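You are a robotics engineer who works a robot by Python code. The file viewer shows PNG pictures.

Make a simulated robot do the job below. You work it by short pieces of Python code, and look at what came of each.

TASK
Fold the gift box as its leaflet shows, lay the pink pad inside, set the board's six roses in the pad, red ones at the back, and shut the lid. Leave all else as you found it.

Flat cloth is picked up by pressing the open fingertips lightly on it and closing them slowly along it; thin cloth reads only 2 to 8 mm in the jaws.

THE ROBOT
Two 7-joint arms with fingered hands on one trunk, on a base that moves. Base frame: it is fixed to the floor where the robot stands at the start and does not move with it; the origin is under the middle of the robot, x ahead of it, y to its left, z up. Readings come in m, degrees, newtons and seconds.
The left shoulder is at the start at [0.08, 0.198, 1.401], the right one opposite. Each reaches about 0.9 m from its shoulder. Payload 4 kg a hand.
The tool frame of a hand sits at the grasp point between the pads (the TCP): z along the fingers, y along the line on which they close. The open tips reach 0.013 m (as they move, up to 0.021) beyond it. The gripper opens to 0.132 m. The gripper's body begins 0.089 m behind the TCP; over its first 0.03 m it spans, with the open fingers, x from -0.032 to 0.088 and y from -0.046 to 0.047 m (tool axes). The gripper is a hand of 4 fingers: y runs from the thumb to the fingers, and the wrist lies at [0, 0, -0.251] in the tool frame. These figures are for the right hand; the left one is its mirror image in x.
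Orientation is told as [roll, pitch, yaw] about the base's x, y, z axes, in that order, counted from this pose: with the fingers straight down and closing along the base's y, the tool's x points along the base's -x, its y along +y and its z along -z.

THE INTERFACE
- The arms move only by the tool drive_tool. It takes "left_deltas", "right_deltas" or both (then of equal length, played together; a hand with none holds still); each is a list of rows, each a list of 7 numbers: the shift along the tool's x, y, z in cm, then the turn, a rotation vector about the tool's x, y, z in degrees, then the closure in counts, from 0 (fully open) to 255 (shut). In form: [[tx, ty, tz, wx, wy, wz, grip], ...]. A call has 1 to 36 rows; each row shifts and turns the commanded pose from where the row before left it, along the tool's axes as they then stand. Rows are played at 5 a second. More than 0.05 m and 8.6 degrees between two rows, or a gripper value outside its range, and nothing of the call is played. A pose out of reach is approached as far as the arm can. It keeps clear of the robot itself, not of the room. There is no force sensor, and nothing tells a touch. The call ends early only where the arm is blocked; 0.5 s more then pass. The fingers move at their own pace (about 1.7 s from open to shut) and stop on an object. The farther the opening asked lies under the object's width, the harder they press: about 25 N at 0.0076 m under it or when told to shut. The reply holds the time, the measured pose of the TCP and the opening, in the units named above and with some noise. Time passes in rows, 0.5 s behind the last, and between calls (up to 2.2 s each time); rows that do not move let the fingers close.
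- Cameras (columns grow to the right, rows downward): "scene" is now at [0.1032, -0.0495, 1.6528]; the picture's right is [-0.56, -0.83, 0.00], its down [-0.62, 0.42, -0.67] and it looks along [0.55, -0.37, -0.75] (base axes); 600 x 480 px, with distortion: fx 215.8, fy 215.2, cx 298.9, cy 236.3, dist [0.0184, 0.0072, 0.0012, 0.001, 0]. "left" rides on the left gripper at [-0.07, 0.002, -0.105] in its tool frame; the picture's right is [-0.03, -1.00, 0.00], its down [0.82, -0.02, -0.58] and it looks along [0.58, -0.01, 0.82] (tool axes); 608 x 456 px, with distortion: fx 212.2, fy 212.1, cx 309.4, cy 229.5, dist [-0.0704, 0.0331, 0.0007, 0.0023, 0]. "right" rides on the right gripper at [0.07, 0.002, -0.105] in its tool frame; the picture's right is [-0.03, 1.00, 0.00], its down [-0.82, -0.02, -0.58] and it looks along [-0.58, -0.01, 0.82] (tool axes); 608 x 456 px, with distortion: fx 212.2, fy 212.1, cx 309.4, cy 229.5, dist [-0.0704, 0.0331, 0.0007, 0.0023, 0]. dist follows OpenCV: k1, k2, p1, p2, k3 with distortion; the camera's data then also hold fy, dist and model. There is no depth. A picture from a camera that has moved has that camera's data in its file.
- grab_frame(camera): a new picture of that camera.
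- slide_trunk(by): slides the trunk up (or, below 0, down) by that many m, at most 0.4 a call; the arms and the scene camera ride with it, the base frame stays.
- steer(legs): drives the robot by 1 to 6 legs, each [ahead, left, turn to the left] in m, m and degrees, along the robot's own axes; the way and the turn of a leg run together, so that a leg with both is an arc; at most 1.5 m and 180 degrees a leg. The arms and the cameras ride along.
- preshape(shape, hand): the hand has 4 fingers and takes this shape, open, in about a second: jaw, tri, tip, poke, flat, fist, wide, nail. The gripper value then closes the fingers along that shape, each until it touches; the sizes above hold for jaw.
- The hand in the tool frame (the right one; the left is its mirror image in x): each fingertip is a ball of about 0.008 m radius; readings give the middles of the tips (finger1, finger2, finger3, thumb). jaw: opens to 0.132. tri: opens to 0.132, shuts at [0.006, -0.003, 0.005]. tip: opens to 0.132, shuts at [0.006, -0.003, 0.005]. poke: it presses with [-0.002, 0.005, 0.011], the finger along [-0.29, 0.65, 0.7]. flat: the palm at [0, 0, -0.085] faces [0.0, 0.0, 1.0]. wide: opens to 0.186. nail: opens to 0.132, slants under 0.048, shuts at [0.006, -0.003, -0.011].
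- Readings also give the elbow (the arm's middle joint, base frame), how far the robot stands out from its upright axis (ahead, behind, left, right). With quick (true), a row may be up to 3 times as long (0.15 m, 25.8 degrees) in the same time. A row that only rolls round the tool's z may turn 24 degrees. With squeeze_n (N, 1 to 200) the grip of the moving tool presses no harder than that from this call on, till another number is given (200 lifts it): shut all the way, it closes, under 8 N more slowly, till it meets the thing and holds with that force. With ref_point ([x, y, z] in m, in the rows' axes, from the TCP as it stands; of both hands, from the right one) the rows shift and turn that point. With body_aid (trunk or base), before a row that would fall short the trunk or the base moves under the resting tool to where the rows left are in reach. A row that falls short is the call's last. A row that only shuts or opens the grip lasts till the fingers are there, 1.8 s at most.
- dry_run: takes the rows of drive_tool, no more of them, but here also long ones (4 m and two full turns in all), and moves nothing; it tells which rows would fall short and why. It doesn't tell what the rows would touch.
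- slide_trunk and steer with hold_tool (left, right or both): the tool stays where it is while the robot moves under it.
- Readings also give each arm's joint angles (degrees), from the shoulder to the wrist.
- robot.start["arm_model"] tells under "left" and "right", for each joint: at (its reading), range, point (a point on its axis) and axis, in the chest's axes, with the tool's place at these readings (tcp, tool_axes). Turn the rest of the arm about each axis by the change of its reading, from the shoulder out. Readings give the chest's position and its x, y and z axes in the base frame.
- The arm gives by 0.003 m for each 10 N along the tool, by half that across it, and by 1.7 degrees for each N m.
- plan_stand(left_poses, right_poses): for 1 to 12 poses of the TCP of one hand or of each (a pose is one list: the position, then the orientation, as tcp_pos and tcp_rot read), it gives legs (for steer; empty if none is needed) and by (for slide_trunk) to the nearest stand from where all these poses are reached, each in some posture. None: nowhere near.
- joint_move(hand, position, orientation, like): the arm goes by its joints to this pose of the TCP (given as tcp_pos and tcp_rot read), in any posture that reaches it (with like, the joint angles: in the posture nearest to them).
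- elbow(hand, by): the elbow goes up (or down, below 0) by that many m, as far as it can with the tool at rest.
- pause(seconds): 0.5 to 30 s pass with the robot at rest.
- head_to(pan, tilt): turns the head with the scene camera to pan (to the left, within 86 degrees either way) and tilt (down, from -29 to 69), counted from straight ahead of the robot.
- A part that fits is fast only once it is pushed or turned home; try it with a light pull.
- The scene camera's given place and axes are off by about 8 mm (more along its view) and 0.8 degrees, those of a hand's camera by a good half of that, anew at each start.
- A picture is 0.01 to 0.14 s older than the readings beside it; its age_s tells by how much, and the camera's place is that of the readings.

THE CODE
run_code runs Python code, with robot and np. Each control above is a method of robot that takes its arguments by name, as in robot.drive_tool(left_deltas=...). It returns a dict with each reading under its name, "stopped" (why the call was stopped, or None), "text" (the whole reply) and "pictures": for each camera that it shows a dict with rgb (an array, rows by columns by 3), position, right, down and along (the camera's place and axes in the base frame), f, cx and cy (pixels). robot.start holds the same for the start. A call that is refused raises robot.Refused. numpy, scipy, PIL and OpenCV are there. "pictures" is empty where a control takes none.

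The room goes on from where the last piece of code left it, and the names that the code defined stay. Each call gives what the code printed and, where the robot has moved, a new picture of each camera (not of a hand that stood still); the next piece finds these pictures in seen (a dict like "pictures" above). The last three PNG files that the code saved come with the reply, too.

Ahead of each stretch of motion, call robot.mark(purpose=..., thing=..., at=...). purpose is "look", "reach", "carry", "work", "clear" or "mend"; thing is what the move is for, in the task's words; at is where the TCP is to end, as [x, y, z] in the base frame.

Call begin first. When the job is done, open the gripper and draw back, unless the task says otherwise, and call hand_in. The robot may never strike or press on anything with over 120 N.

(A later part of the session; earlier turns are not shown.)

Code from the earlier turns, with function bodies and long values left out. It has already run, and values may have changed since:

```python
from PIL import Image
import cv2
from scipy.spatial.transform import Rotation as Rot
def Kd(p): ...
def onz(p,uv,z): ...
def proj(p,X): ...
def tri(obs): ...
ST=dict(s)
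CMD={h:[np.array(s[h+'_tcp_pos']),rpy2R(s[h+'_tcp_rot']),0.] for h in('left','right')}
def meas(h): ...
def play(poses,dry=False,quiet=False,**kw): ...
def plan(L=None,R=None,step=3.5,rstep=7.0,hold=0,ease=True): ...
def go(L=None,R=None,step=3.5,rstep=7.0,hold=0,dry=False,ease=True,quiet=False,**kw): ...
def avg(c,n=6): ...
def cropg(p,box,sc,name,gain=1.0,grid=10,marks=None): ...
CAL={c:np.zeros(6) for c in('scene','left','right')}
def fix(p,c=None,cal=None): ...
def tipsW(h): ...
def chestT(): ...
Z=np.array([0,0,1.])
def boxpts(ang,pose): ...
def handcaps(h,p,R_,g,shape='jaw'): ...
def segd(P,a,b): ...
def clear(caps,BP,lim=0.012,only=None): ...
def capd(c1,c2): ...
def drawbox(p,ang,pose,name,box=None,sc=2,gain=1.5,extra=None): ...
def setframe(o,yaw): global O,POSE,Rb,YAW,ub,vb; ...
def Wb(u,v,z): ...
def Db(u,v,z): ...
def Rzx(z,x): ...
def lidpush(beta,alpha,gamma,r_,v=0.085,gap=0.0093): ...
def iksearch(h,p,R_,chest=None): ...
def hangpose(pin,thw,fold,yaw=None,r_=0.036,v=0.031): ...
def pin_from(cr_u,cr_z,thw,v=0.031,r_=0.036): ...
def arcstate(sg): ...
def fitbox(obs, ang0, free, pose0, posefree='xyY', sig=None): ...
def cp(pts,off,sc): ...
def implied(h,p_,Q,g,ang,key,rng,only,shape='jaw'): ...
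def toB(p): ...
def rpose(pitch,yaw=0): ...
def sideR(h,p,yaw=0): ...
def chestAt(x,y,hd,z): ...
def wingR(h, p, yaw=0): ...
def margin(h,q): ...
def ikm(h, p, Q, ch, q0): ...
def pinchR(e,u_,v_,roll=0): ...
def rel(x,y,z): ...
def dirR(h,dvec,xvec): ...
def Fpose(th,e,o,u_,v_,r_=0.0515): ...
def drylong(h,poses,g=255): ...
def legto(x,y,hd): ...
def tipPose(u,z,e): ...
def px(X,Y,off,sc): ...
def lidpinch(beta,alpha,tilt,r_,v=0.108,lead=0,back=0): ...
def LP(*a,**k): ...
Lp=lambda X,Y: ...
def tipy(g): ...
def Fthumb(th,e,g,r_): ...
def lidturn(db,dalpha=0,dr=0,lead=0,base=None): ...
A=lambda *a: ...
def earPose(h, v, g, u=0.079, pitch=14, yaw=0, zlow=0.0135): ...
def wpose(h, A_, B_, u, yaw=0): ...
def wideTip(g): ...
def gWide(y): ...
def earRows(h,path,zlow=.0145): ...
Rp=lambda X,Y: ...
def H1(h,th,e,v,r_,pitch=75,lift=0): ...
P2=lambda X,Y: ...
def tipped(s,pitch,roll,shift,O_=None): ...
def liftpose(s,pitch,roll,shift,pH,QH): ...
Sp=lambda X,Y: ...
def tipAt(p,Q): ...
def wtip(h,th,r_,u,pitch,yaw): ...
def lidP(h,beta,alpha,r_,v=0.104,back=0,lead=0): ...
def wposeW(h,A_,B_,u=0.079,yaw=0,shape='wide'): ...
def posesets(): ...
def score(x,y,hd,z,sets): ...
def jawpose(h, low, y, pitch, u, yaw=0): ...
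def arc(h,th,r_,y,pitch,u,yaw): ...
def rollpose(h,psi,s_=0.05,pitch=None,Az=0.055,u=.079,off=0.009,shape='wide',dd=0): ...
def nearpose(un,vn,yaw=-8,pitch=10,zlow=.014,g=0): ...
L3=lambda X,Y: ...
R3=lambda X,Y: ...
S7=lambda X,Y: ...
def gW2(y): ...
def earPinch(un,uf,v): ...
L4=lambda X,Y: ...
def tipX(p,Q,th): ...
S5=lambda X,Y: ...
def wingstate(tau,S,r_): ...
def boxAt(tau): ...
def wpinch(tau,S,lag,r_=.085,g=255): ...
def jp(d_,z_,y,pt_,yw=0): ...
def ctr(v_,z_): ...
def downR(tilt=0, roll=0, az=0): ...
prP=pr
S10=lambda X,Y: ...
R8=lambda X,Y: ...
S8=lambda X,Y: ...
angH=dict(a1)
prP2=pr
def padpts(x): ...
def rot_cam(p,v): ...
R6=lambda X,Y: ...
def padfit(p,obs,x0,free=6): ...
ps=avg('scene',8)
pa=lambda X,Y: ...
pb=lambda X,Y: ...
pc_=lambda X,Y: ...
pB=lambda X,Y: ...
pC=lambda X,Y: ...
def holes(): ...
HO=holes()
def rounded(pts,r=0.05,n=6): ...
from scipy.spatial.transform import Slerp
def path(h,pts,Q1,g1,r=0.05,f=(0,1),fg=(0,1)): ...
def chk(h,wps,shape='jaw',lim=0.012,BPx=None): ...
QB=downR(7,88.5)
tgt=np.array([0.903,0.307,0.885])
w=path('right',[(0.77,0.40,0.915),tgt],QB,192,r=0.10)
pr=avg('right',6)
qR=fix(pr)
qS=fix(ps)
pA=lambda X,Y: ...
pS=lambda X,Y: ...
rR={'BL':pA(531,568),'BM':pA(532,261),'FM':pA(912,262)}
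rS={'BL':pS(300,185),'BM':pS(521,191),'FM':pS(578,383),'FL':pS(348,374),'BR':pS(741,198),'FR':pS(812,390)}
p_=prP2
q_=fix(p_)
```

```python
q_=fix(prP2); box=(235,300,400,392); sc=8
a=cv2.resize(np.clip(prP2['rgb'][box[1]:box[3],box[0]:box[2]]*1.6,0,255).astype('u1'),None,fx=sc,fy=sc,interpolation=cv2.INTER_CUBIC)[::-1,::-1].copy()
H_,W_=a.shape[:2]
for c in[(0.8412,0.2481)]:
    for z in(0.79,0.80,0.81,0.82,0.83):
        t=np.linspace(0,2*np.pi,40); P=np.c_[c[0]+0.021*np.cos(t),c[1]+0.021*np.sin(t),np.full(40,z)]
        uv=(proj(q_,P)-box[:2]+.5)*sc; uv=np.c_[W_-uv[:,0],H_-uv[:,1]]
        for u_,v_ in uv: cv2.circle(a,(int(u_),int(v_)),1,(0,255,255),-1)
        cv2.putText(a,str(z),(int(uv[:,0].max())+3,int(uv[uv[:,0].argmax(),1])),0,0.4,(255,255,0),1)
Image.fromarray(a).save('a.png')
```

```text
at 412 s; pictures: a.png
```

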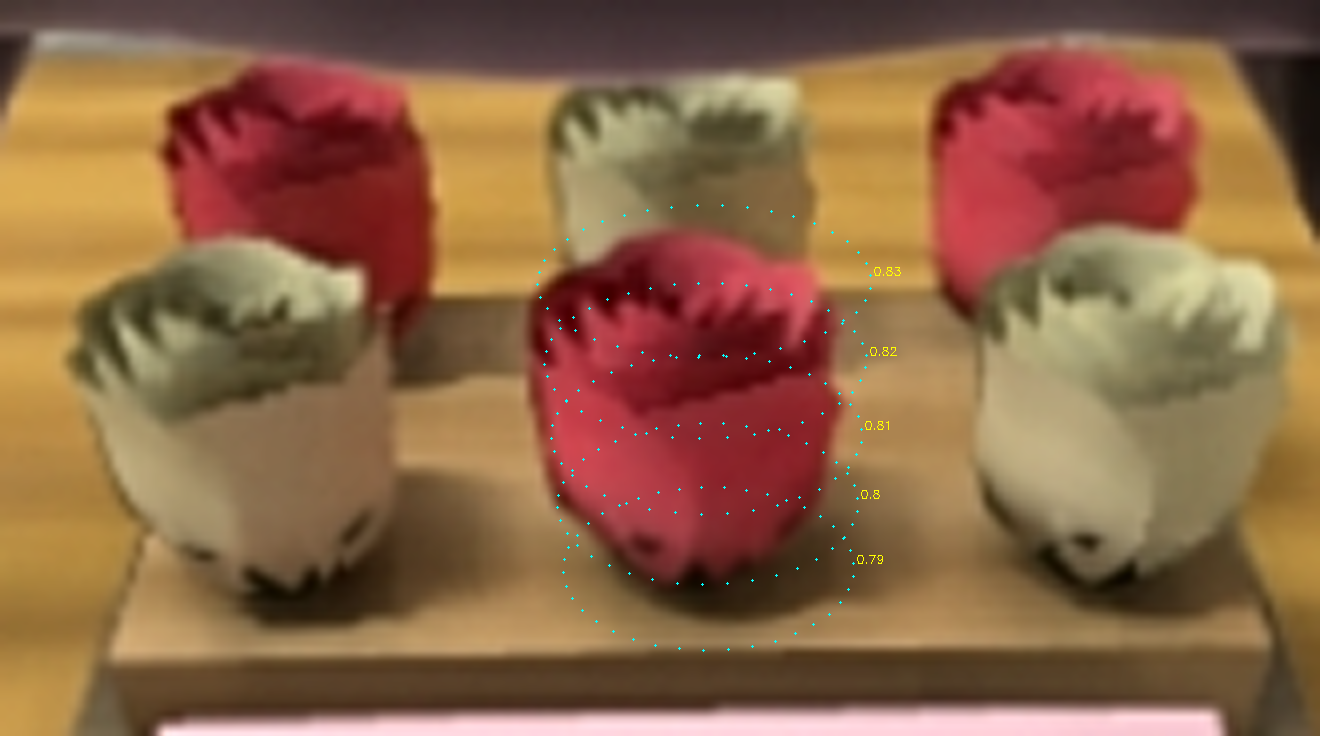

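```python
T_=tipsW('right'); uv=proj(qR,T_); print(uv.round(1))
box=(230,170,400,275); sc=7
a=cv2.resize(np.clip(pr['rgb'][box[1]:box[3],box[0]:box[2]]*2.2,0,255).astype('u1'),None,fx=sc,fy=sc,interpolation=cv2.INTER_CUBIC)
for X,u_ in zip(T_,uv):
    d=np.linalg.norm(X-qR['position']); c=(u_-box[:2]+.5)*sc; cv2.circle(a,(int(c[0]),int(c[1])),int(212*0.008/d*sc),(0,255,255),1)
Image.fromarray(a).save('a.png')
```

```text
[[366.3 198.4]
 [359.  245.6]
 [268.2 246.6]
 [258.4 200. ]]
at 412 s; pictures: a.png
```

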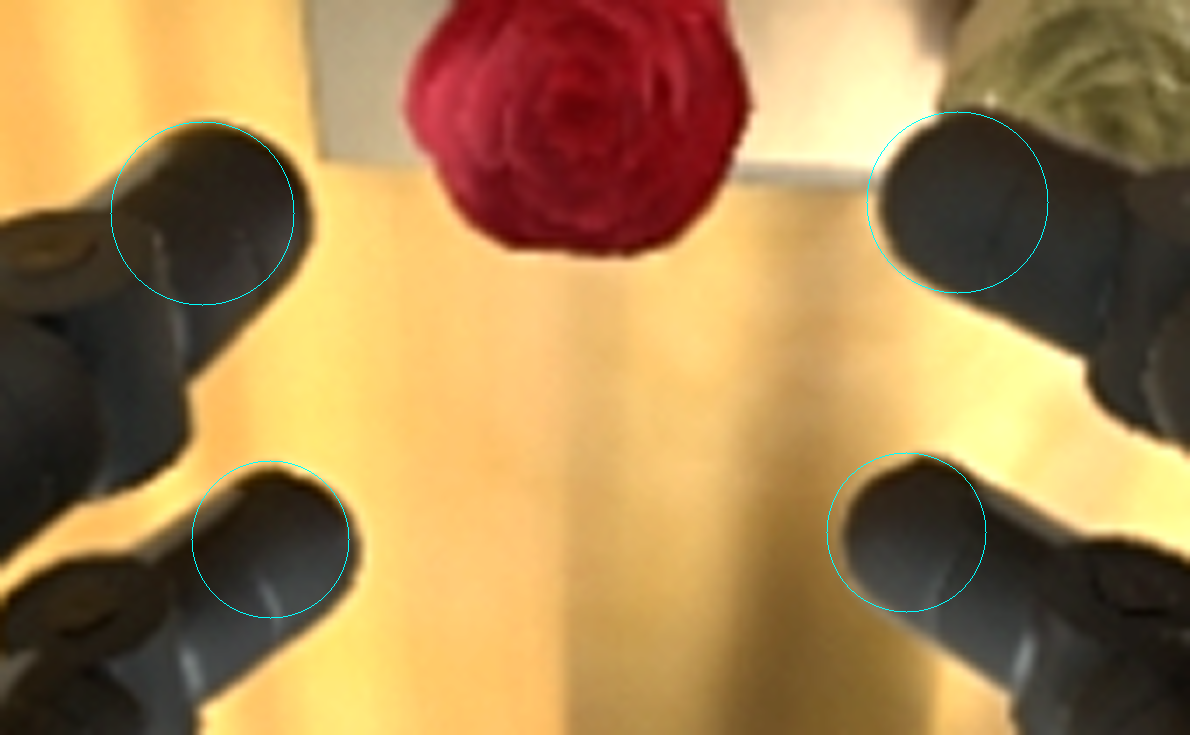

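```python
CAL['right'][3]-=0.0012
RP={'BL':A(0.9115,0.3064,0.813),'BM':A(0.9094,0.2464,0.813),'BR':A(0.9073,0.1865,0.813),'FL':A(0.8445,0.3081,0.813),'FM':A(0.8424,0.2481,0.813),'FR':A(0.8403,0.1882,0.813)}
def tcpAt(c,Q): return np.array(c)-Q@A(0,0,0.005)
pg=tcpAt(RP['BL']+A(0,0,0.0005),QB)
robot.mark(purpose='reach',thing='red rose',at=[float(x) for x in pg])
r=go(R=path('right',[pg+0.03*Z,pg],QB,192,r=0.02),step=2.2,squeeze_n=8)
pr=avg('right',6); qR=fix(pr); cropg(pr,(210,130,420,310),6,'a.png',1.8,20); print(ST['right_fingertips'])
print(proj(qR,np.array([RP['BL'],RP['BL']+0.012*Z])).round(1))
```

```text
left [0.7503 0.8274 0.8871] [  4.2  -0.2 178.2] open 0.0615 err mm [ 2.8 -2.3  1. ] deg 0.9 q [7.2, -19.4, 86.8, 48.7, 74.3, -159.0, -27.2]
right [0.9114 0.3081 0.8194] [-7.   0.1 88.7] open 0.047 err mm [0.5 1.7 0.9] deg 0.3 q [9.8, 25.5, 32.9, 48.3, 44.2, -123.9, -145.2]
t 414.5 base [0.2676, 0.5977, 0.3] chest [0.2721, 0.5974, 1.2254]
[[0.0178, 0.0315, 0.005], [-0.0177, 0.0313, 0.0047], [-0.0182, -0.0308, 0.0055], [0.0179, -0.0319, 0.0049]]
[[314.4 222.3]
 [312.4 233.4]]
at 415 s; pictures: scene, right, a.png
```

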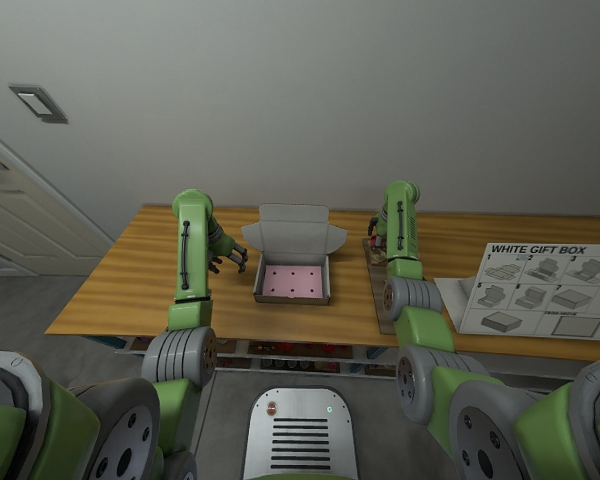

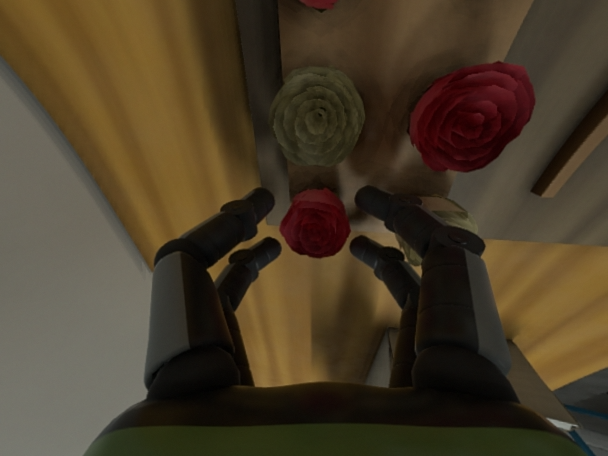

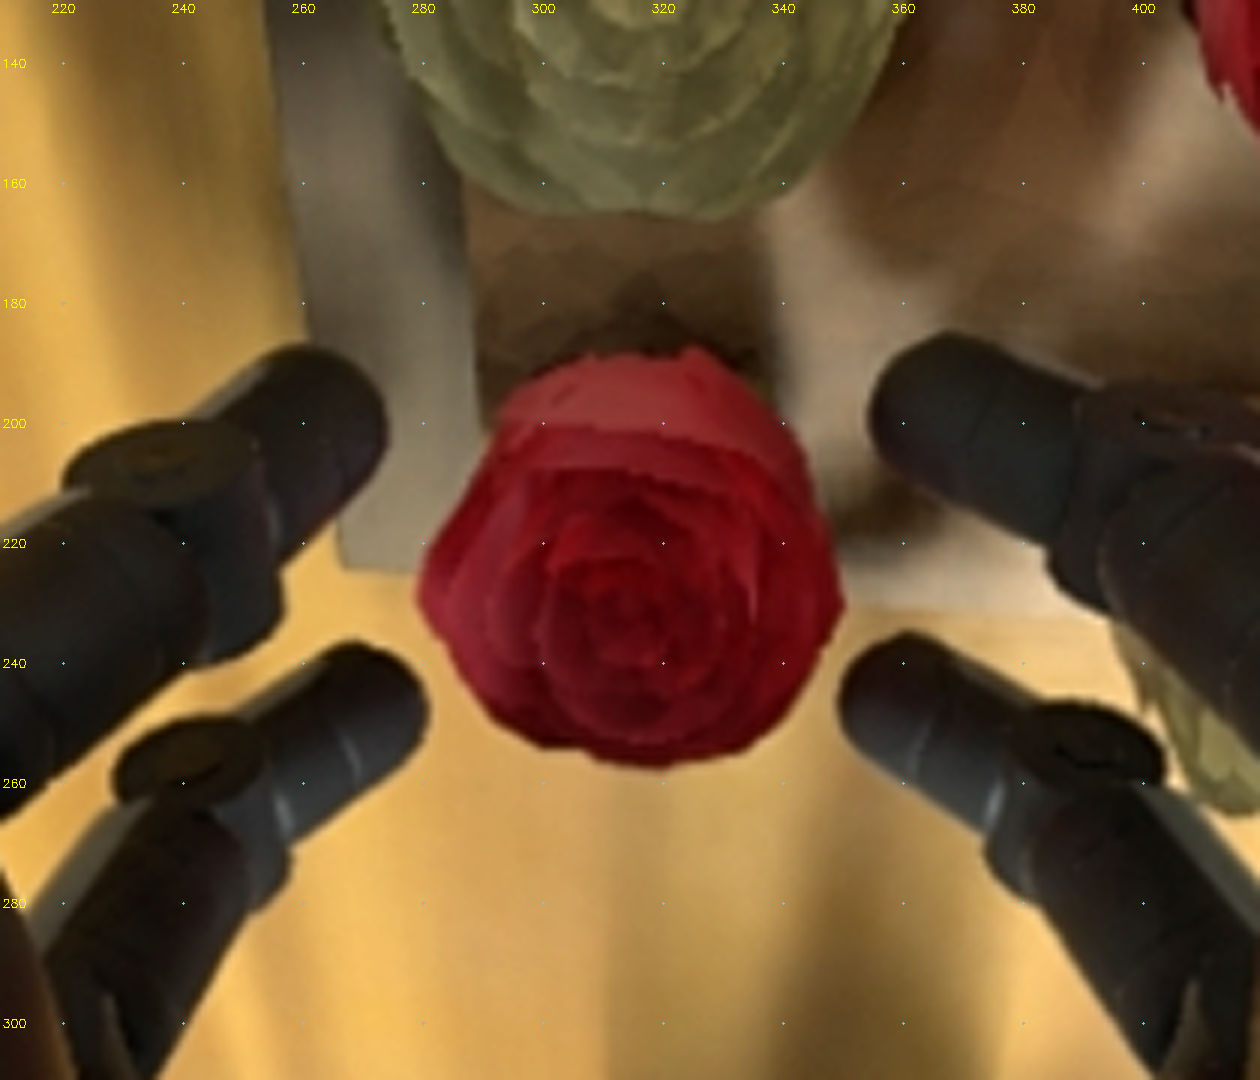

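```python
pg2=CMD['right'][0]+A(0,-0.0014,-0.0005)
r=play({'right':[(pg2,QB,205),(pg2,QB,255)]},squeeze_n=8)
print(ST['right_fingertips'])
prG=avg('right',4); pG,QG=meas('right'); cropg(prG,(210,130,420,310),6,'a.png',1.8,20)
```

```text
left [0.7503 0.8274 0.8872] [  4.2  -0.2 178.2] open 0.0615 err mm [ 2.8 -2.3  1.1] deg 0.9 q [7.2, -19.4, 86.8, 48.7, 74.3, -159.0, -27.2]
right [0.9109 0.3064 0.818 ] [-6.9  0.1 88.7] open 0.0257 err mm [0.  1.4 0. ] deg 0.4 q [10.0, 25.7, 32.7, 48.1, 44.0, -123.7, -145.5]
t 416.2 base [0.2676, 0.5977, 0.3] chest [0.272, 0.5974, 1.2254]
[[0.0177, 0.019, 0.0052], [-0.0187, 0.0184, 0.0042], [-0.0177, -0.0198, 0.0045], [0.019, -0.0186, 0.0039]]
at 416 s; pictures: scene, right, a.png
```

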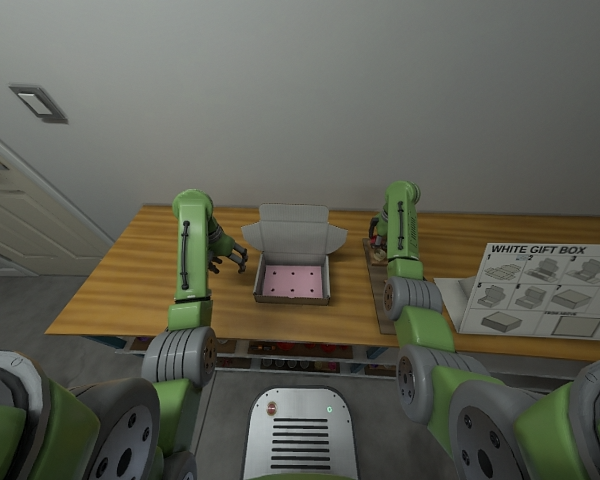

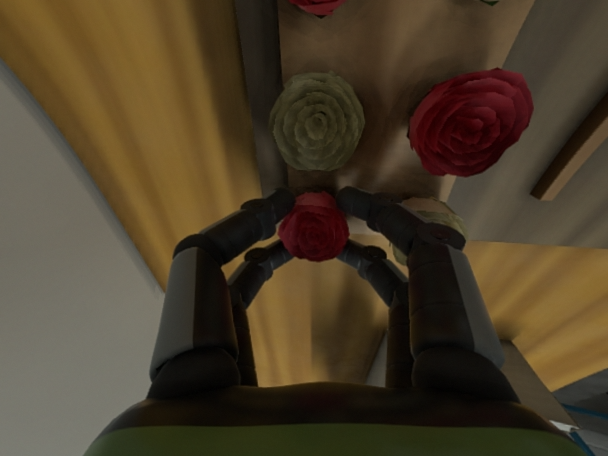

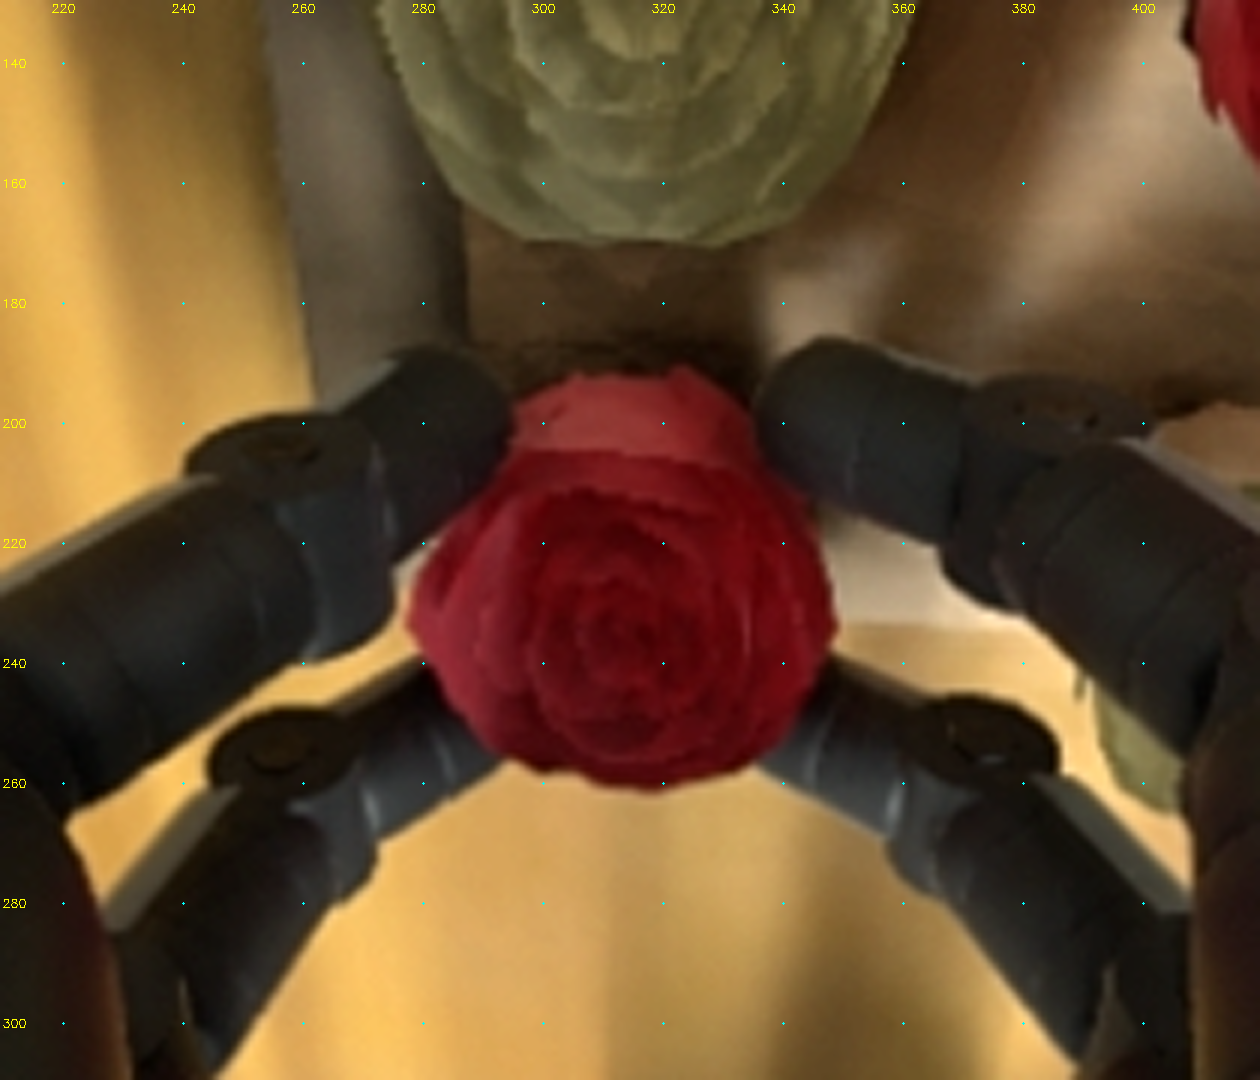

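```python
robot.mark(purpose='carry',thing='red rose',at=[float(HO['BL'][0]),float(HO['BL'][1]),0.818])
pc0=CMD['right'][0].copy()
r=play({'right':[(pc0+d*Z,QB,255) for d in(0.004,0.012,0.022,0.034,0.048,0.058)]})
print(ST['right_fingertips'])
pr=avg('right',4); cropg(pr,(210,60,440,310),5,'a.png',1.8,20)
```

```text
left [0.7502 0.8275 0.8872] [  4.2  -0.2 178.2] open 0.0615 err mm [ 2.7 -2.2  1.1] deg 0.9 q [7.2, -19.4, 86.8, 48.7, 74.3, -159.0, -27.2]
right [0.9105 0.3064 0.8767] [-7.   0.1 88.7] open 0.0255 err mm [-0.4  1.4  0.7] deg 0.3 q [10.0, 25.7, 41.1, 46.2, 51.0, -134.4, -138.5]
t 417.8 base [0.2676, 0.5977, 0.3] chest [0.272, 0.5974, 1.2254]
[[0.0177, 0.019, 0.0052], [-0.0183, 0.0169, 0.0044], [-0.018, -0.019, 0.0051], [0.019, -0.0186, 0.0039]]
at 418 s; pictures: scene, right, a.png
```

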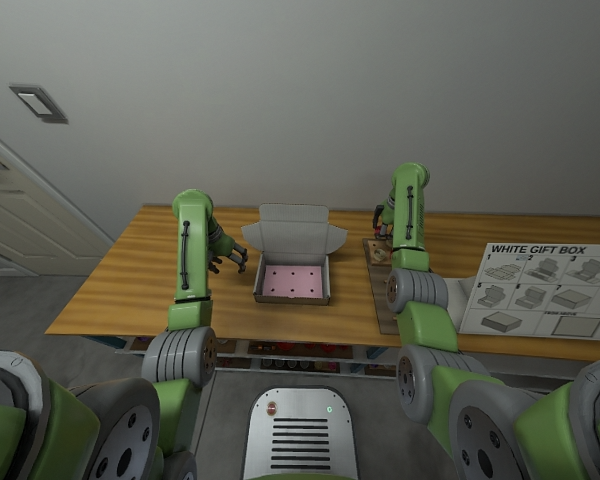

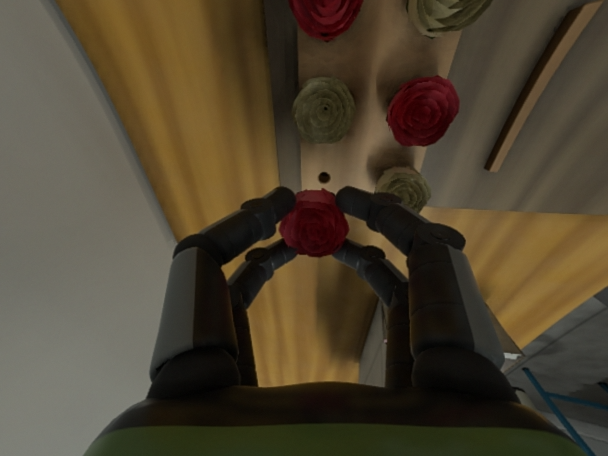

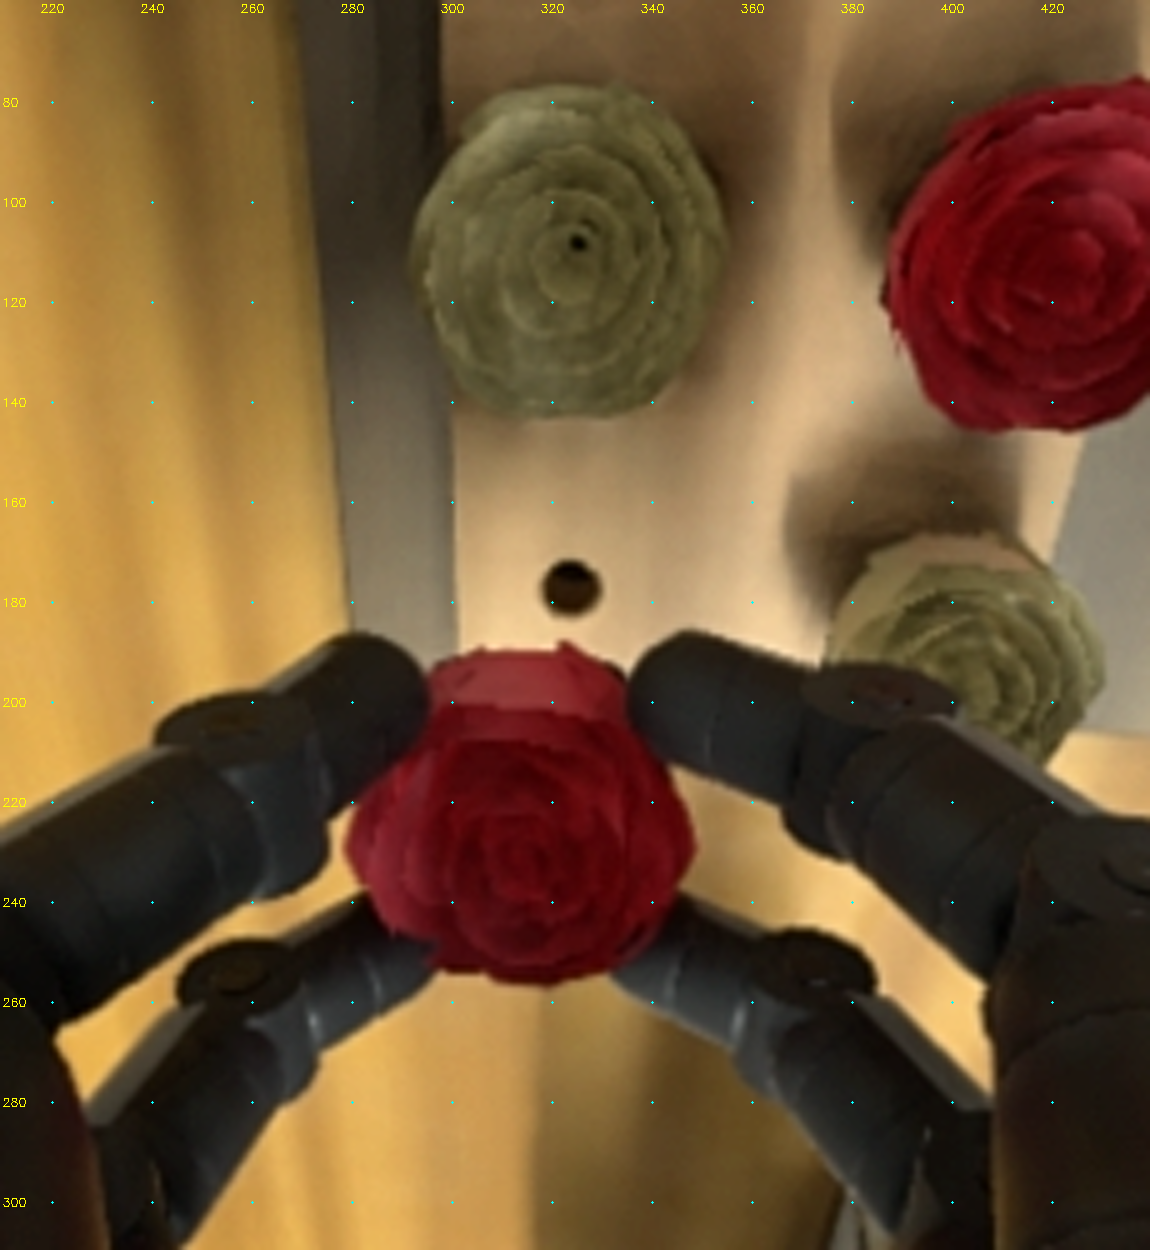

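```python
qR=fix(pr); print('board hole',onz(qR,np.array([px(572,588,(210,60),5)]),0.785).round(4), onz(qR,np.array([px(572,588,(210,60),5)]),0.782).round(4))
PADC=np.array([0.7482,0.6292,0.7845]); HO=holes()
t1=tcpAt(np.r_[HO['BL'][:2],0.862],QB)
w=path('right',[(0.895,0.315,0.905),(0.755,0.39,0.915),(0.765,0.60,0.915),t1+A(0,0,0.035),t1],QB,255,r=[0.03,0.09,0.08,0.03])
chk('right',w,'jaw')
for p_,_,_ in w: print(p_.round(3))
```

```text
board hole [[0.9114 0.3078 0.785 ]] [[0.9116 0.309  0.782 ]]
16 rows
[0.909 0.306 0.88 ]
[0.903 0.31  0.889]
[0.896 0.314 0.896]
[0.888 0.319 0.902]
[0.879 0.324 0.905]
[0.869 0.329 0.907]
[0.825 0.353 0.91 ]
[0.8   0.37  0.912]
[0.781 0.391 0.913]
[0.768 0.416 0.914]
[0.761 0.446 0.915]
[0.759 0.48  0.915]
[0.761 0.52  0.915]
[0.763 0.551 0.915]
[0.765 0.579 0.914]
[0.767 0.604 0.913]
[0.77  0.627 0.911]
[0.773 0.648 0.908]
[0.776 0.666 0.906]
[0.778 0.677 0.903]
[0.779 0.685 0.899]
[0.78  0.691 0.892]
[0.781 0.695 0.883]
[0.781 0.696 0.872]
[0.781 0.696 0.867]
at 418 s; pictures: none, as the robot has not moved
```

```python
robot.mark(purpose='carry',thing='red rose',at=[float(HO['BL'][0]),float(HO['BL'][1]),0.818])
r=go(R=w,L=[(CMD['left'][0],CMD['left'][1],245)],step=4.2)
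print(ST['right_fingertips'])
pr=avg('right',6); pl=avg('left',8); qR=fix(pr); qL=fix(pl)
cropg(pr,(210,60,440,310),5,'a.png',1.8,20); cropg(pl,(90,130,260,310),7,'b.png',1.6,10)
print(proj(qR,np.array([HO[k] for k in HO])).round(1)); print(proj(qL,np.array([HO[k] for k in HO])).round(1))
```

```text
left [0.7503 0.8273 0.887 ] [  4.2  -0.2 178.2] open 0.0064 err mm [ 2.8 -2.4  0.9] deg 0.9 q [7.1, -19.2, 86.7, 48.6, 74.2, -158.9, -27.1]
right [0.7813 0.6939 0.8658] [-6.9 -0.1 88.7] open 0.0251 err mm [ 0.5 -1.8 -1.2] deg 0.2 q [-36.2, 9.1, 62.7, 39.1, 44.8, -132.9, -94.9]
t 421.7 base [0.2676, 0.5977, 0.3] chest [0.2711, 0.5999, 1.2253]
[[0.0177, 0.019, 0.0052], [-0.0185, 0.017, 0.0045], [-0.018, -0.019, 0.0051], [0.019, -0.0186, 0.0039]]
[[395.3 182.2]
 [412.4  96.9]
 [450.3 -60.2]
 [323.6 180.7]
 [324.1  98.6]
 [325.6 -37. ]]
[[180.3 126.8]
 [114.8 126.4]
 [ 45.4 123.1]
 [199.3 190.1]
 [144.5 188.7]
 [ 91.1 187. ]]
at 422 s; pictures: scene, right, left, a.png, b.png
```

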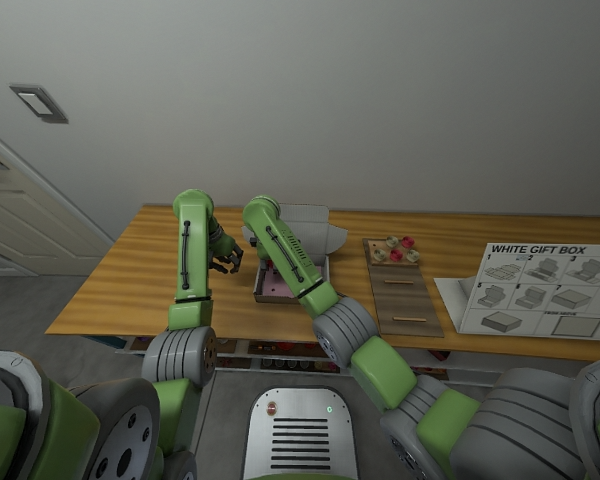

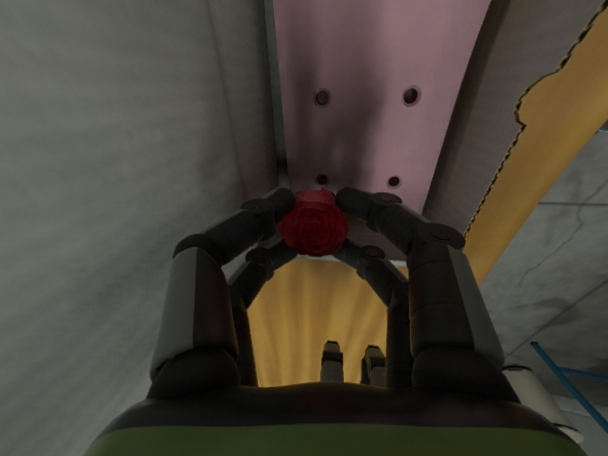

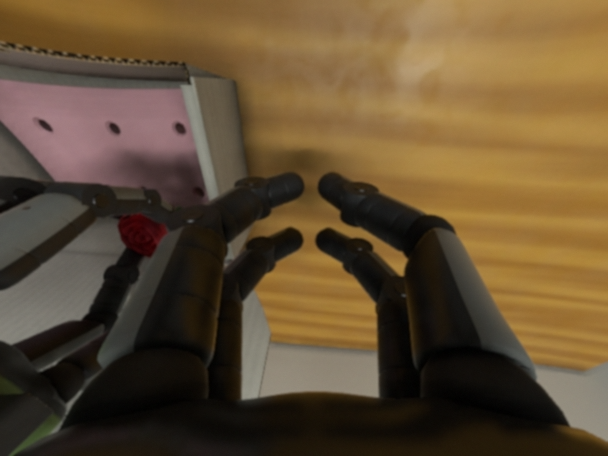

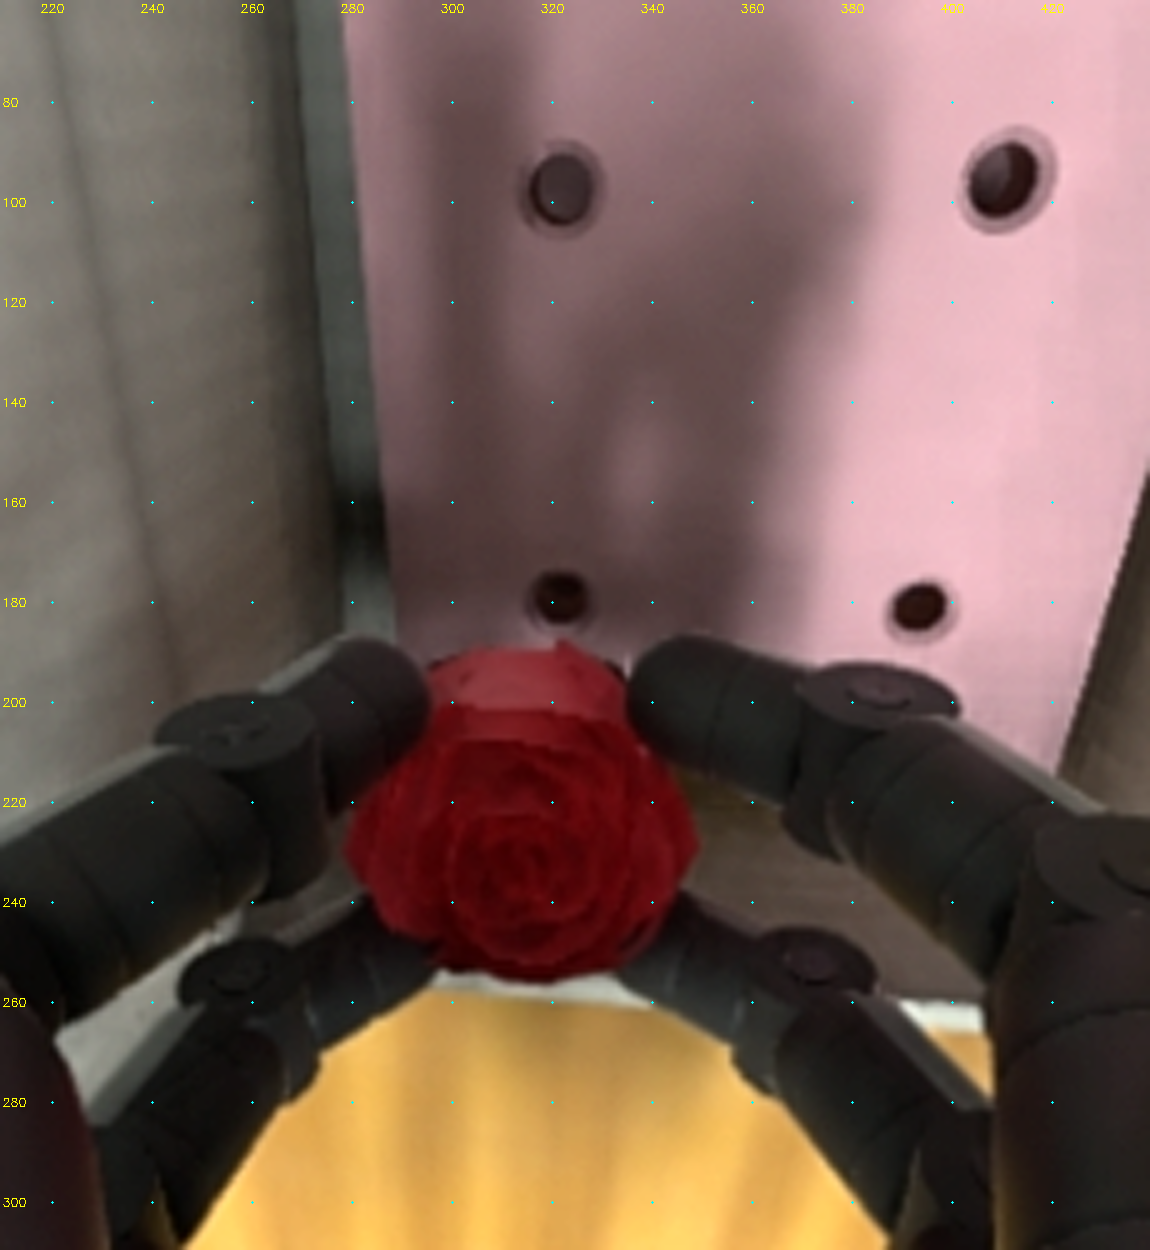

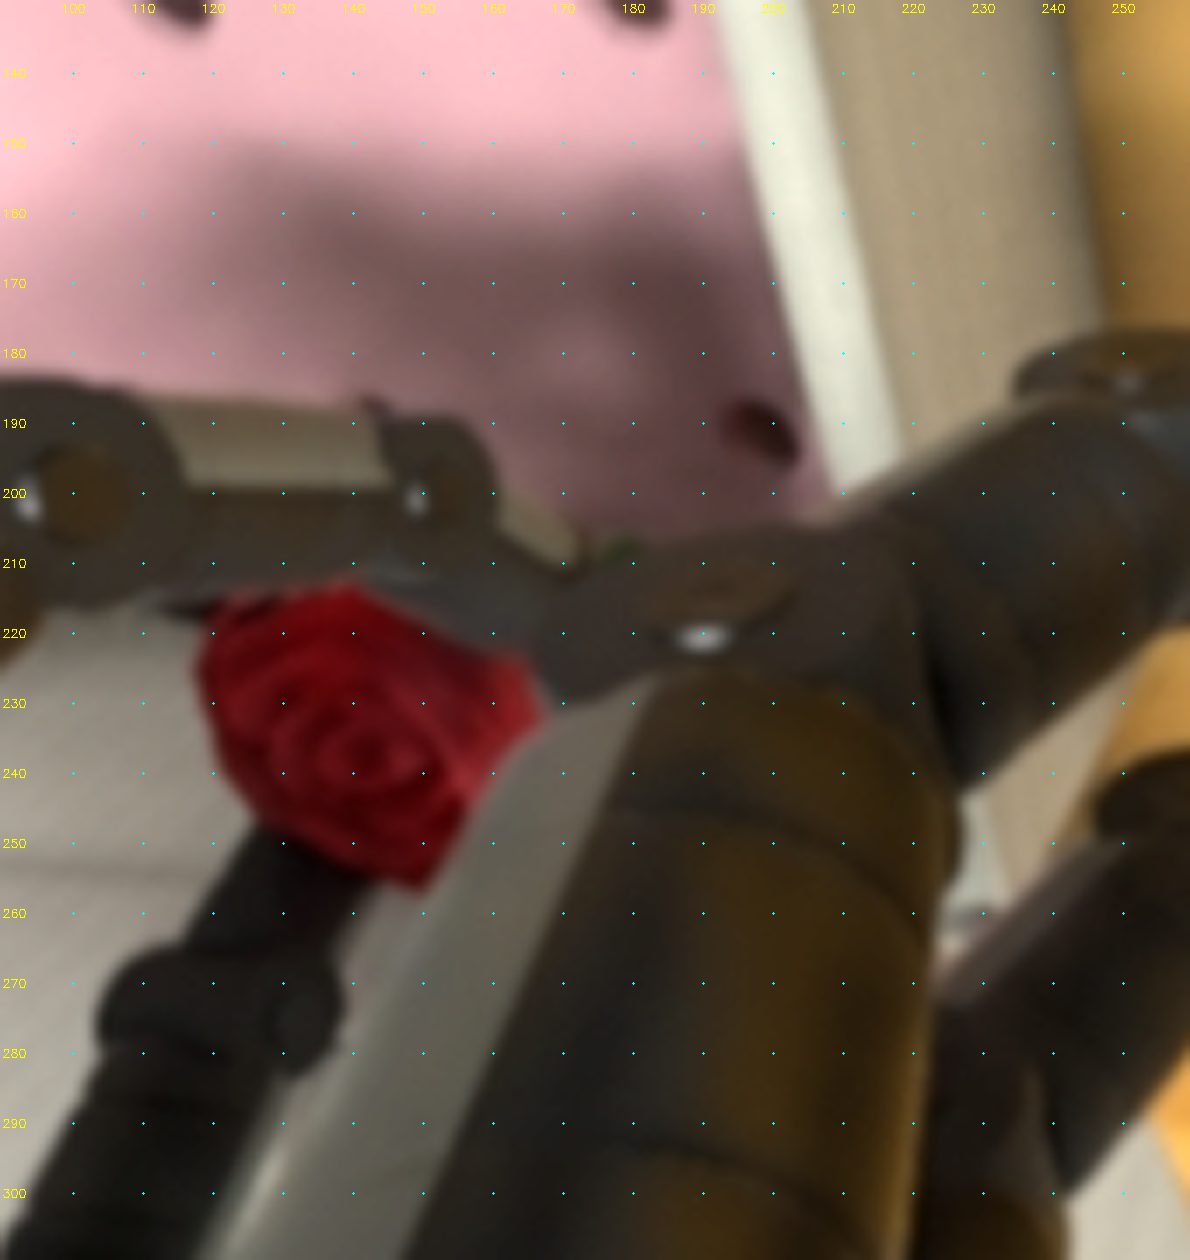

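```python
pA=lambda X,Y:px(X,Y,(210,60),5)
print('holes right',onz(qR,np.array([pA(561,600),pA(919,608),pA(561,188),pA(1008,181)]),0.7845).round(4))
pB=lambda X,Y:px(X,Y,(90,130),7)
print('hole left',onz(qL,np.array([pB(757,431)]),0.7845).round(4))
print('tips mid',tipsW('right').mean(0).round(4))
for z in(0.805,0.81,0.815,0.82,0.825): print(z,onz(qL,np.array([pB(620,555)]),z).round(4))
print('swirl tri',tri([(qL,pB(362,757)),(qR,pA(530,868))]))
cropg(pl,(160,180,215,225),20,'b.png',2.4,5)
```

```text
holes right [[0.7832 0.6946 0.7845]
 [0.7185 0.6955 0.7845]
 [0.7824 0.6277 0.7845]
 [0.7169 0.6288 0.7845]]
hole left [[0.7827 0.6934 0.7845]]
tips mid [0.7823 0.6938 0.8612]
0.805 [[0.794  0.6781 0.805 ]]
0.81 [[0.7911 0.6824 0.81  ]]
0.815 [[0.7881 0.6866 0.815 ]]
0.82 [[0.7852 0.6909 0.82  ]]
0.825 [[0.7823 0.6951 0.825 ]]
swirl tri (array([0.7812, 0.6929, 0.8714]), [array([-0.3, -0.6]), array([-0.8,  0.4])])
at 422 s; pictures: b.png
```

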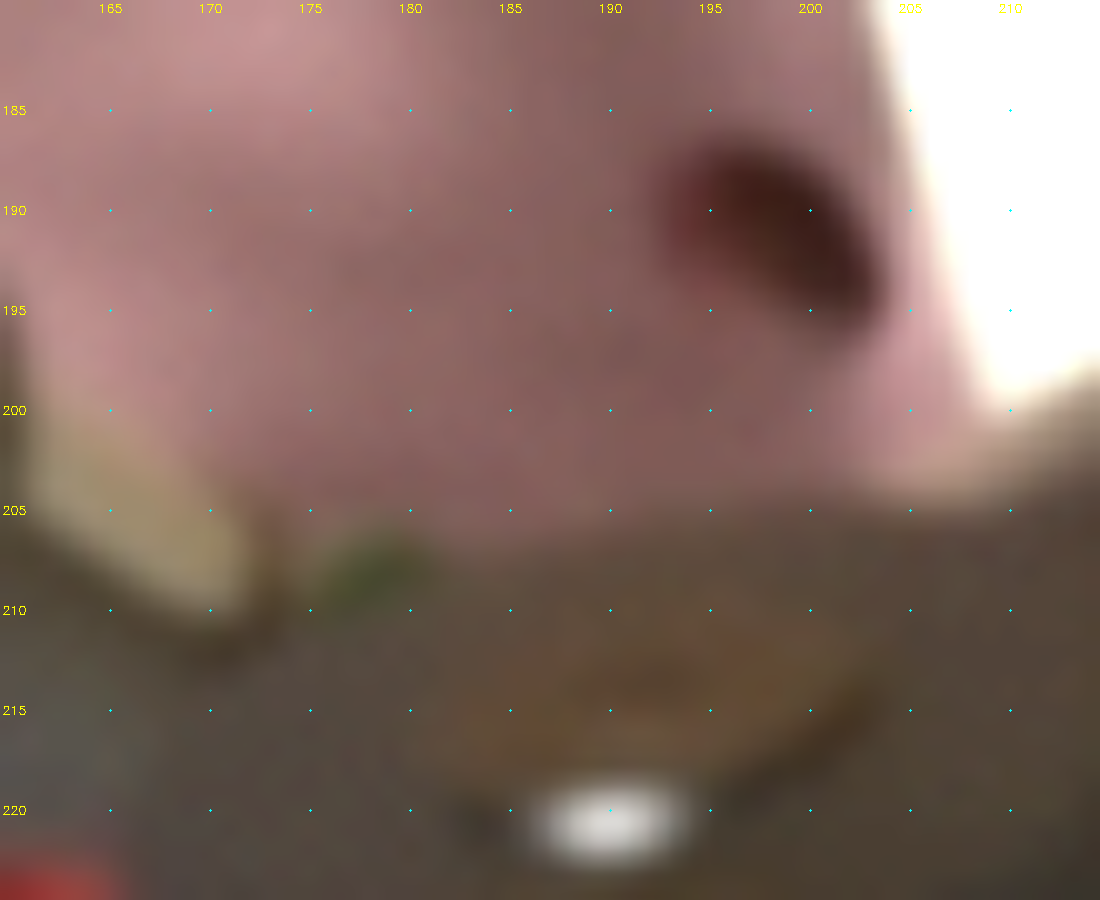

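```python
PADC=np.array([0.7496,0.6282,0.7845]); HO=holes()
pc0=CMD['right'][0].copy(); d=A(0.7830,0.6944,0)-np.r_[tipsW('right').mean(0)[:2],0]; pin=pc0+d; pin[2]=0.8195
robot.mark(purpose='carry',thing='red rose',at=[float(x) for x in pin])
r=play({'right':[(np.r_[pin[:2],z],QB,255) for z in(0.859,0.847,0.837,0.830,0.825,0.822,0.8195)]})
print(ST['right_fingertips'],tipsW('right').mean(0).round(4))
pr=avg('right',6); pl=avg('left',6); qR=fix(pr); qL=fix(pl)
cropg(pr,(210,60,440,310),5,'a.png',1.8,20); cropg(pl,(110,130,260,260),7,'b.png',1.8,10)
```

```text
left [0.7504 0.8274 0.8869] [  4.2  -0.2 178.2] open 0.0064 err mm [ 2.9 -2.3  0.8] deg 0.9 q [7.1, -19.2, 86.7, 48.6, 74.2, -158.9, -27.1]
right [0.7803 0.6955 0.8193] [-6.9 -0.1 88.8] open 0.0254 err mm [-1.2 -0.8 -0.2] deg 0.3 q [-36.4, 8.8, 56.0, 41.1, 39.5, -124.7, -99.6]
t 423.6 base [0.2676, 0.5977, 0.3] chest [0.2711, 0.6, 1.2253]
[[0.0177, 0.019, 0.0052], [-0.0185, 0.017, 0.0045], [-0.018, -0.019, 0.0051], [0.019, -0.0186, 0.0039]] [0.7813 0.6954 0.8147]
at 424 s; pictures: scene, right, a.png, b.png
```

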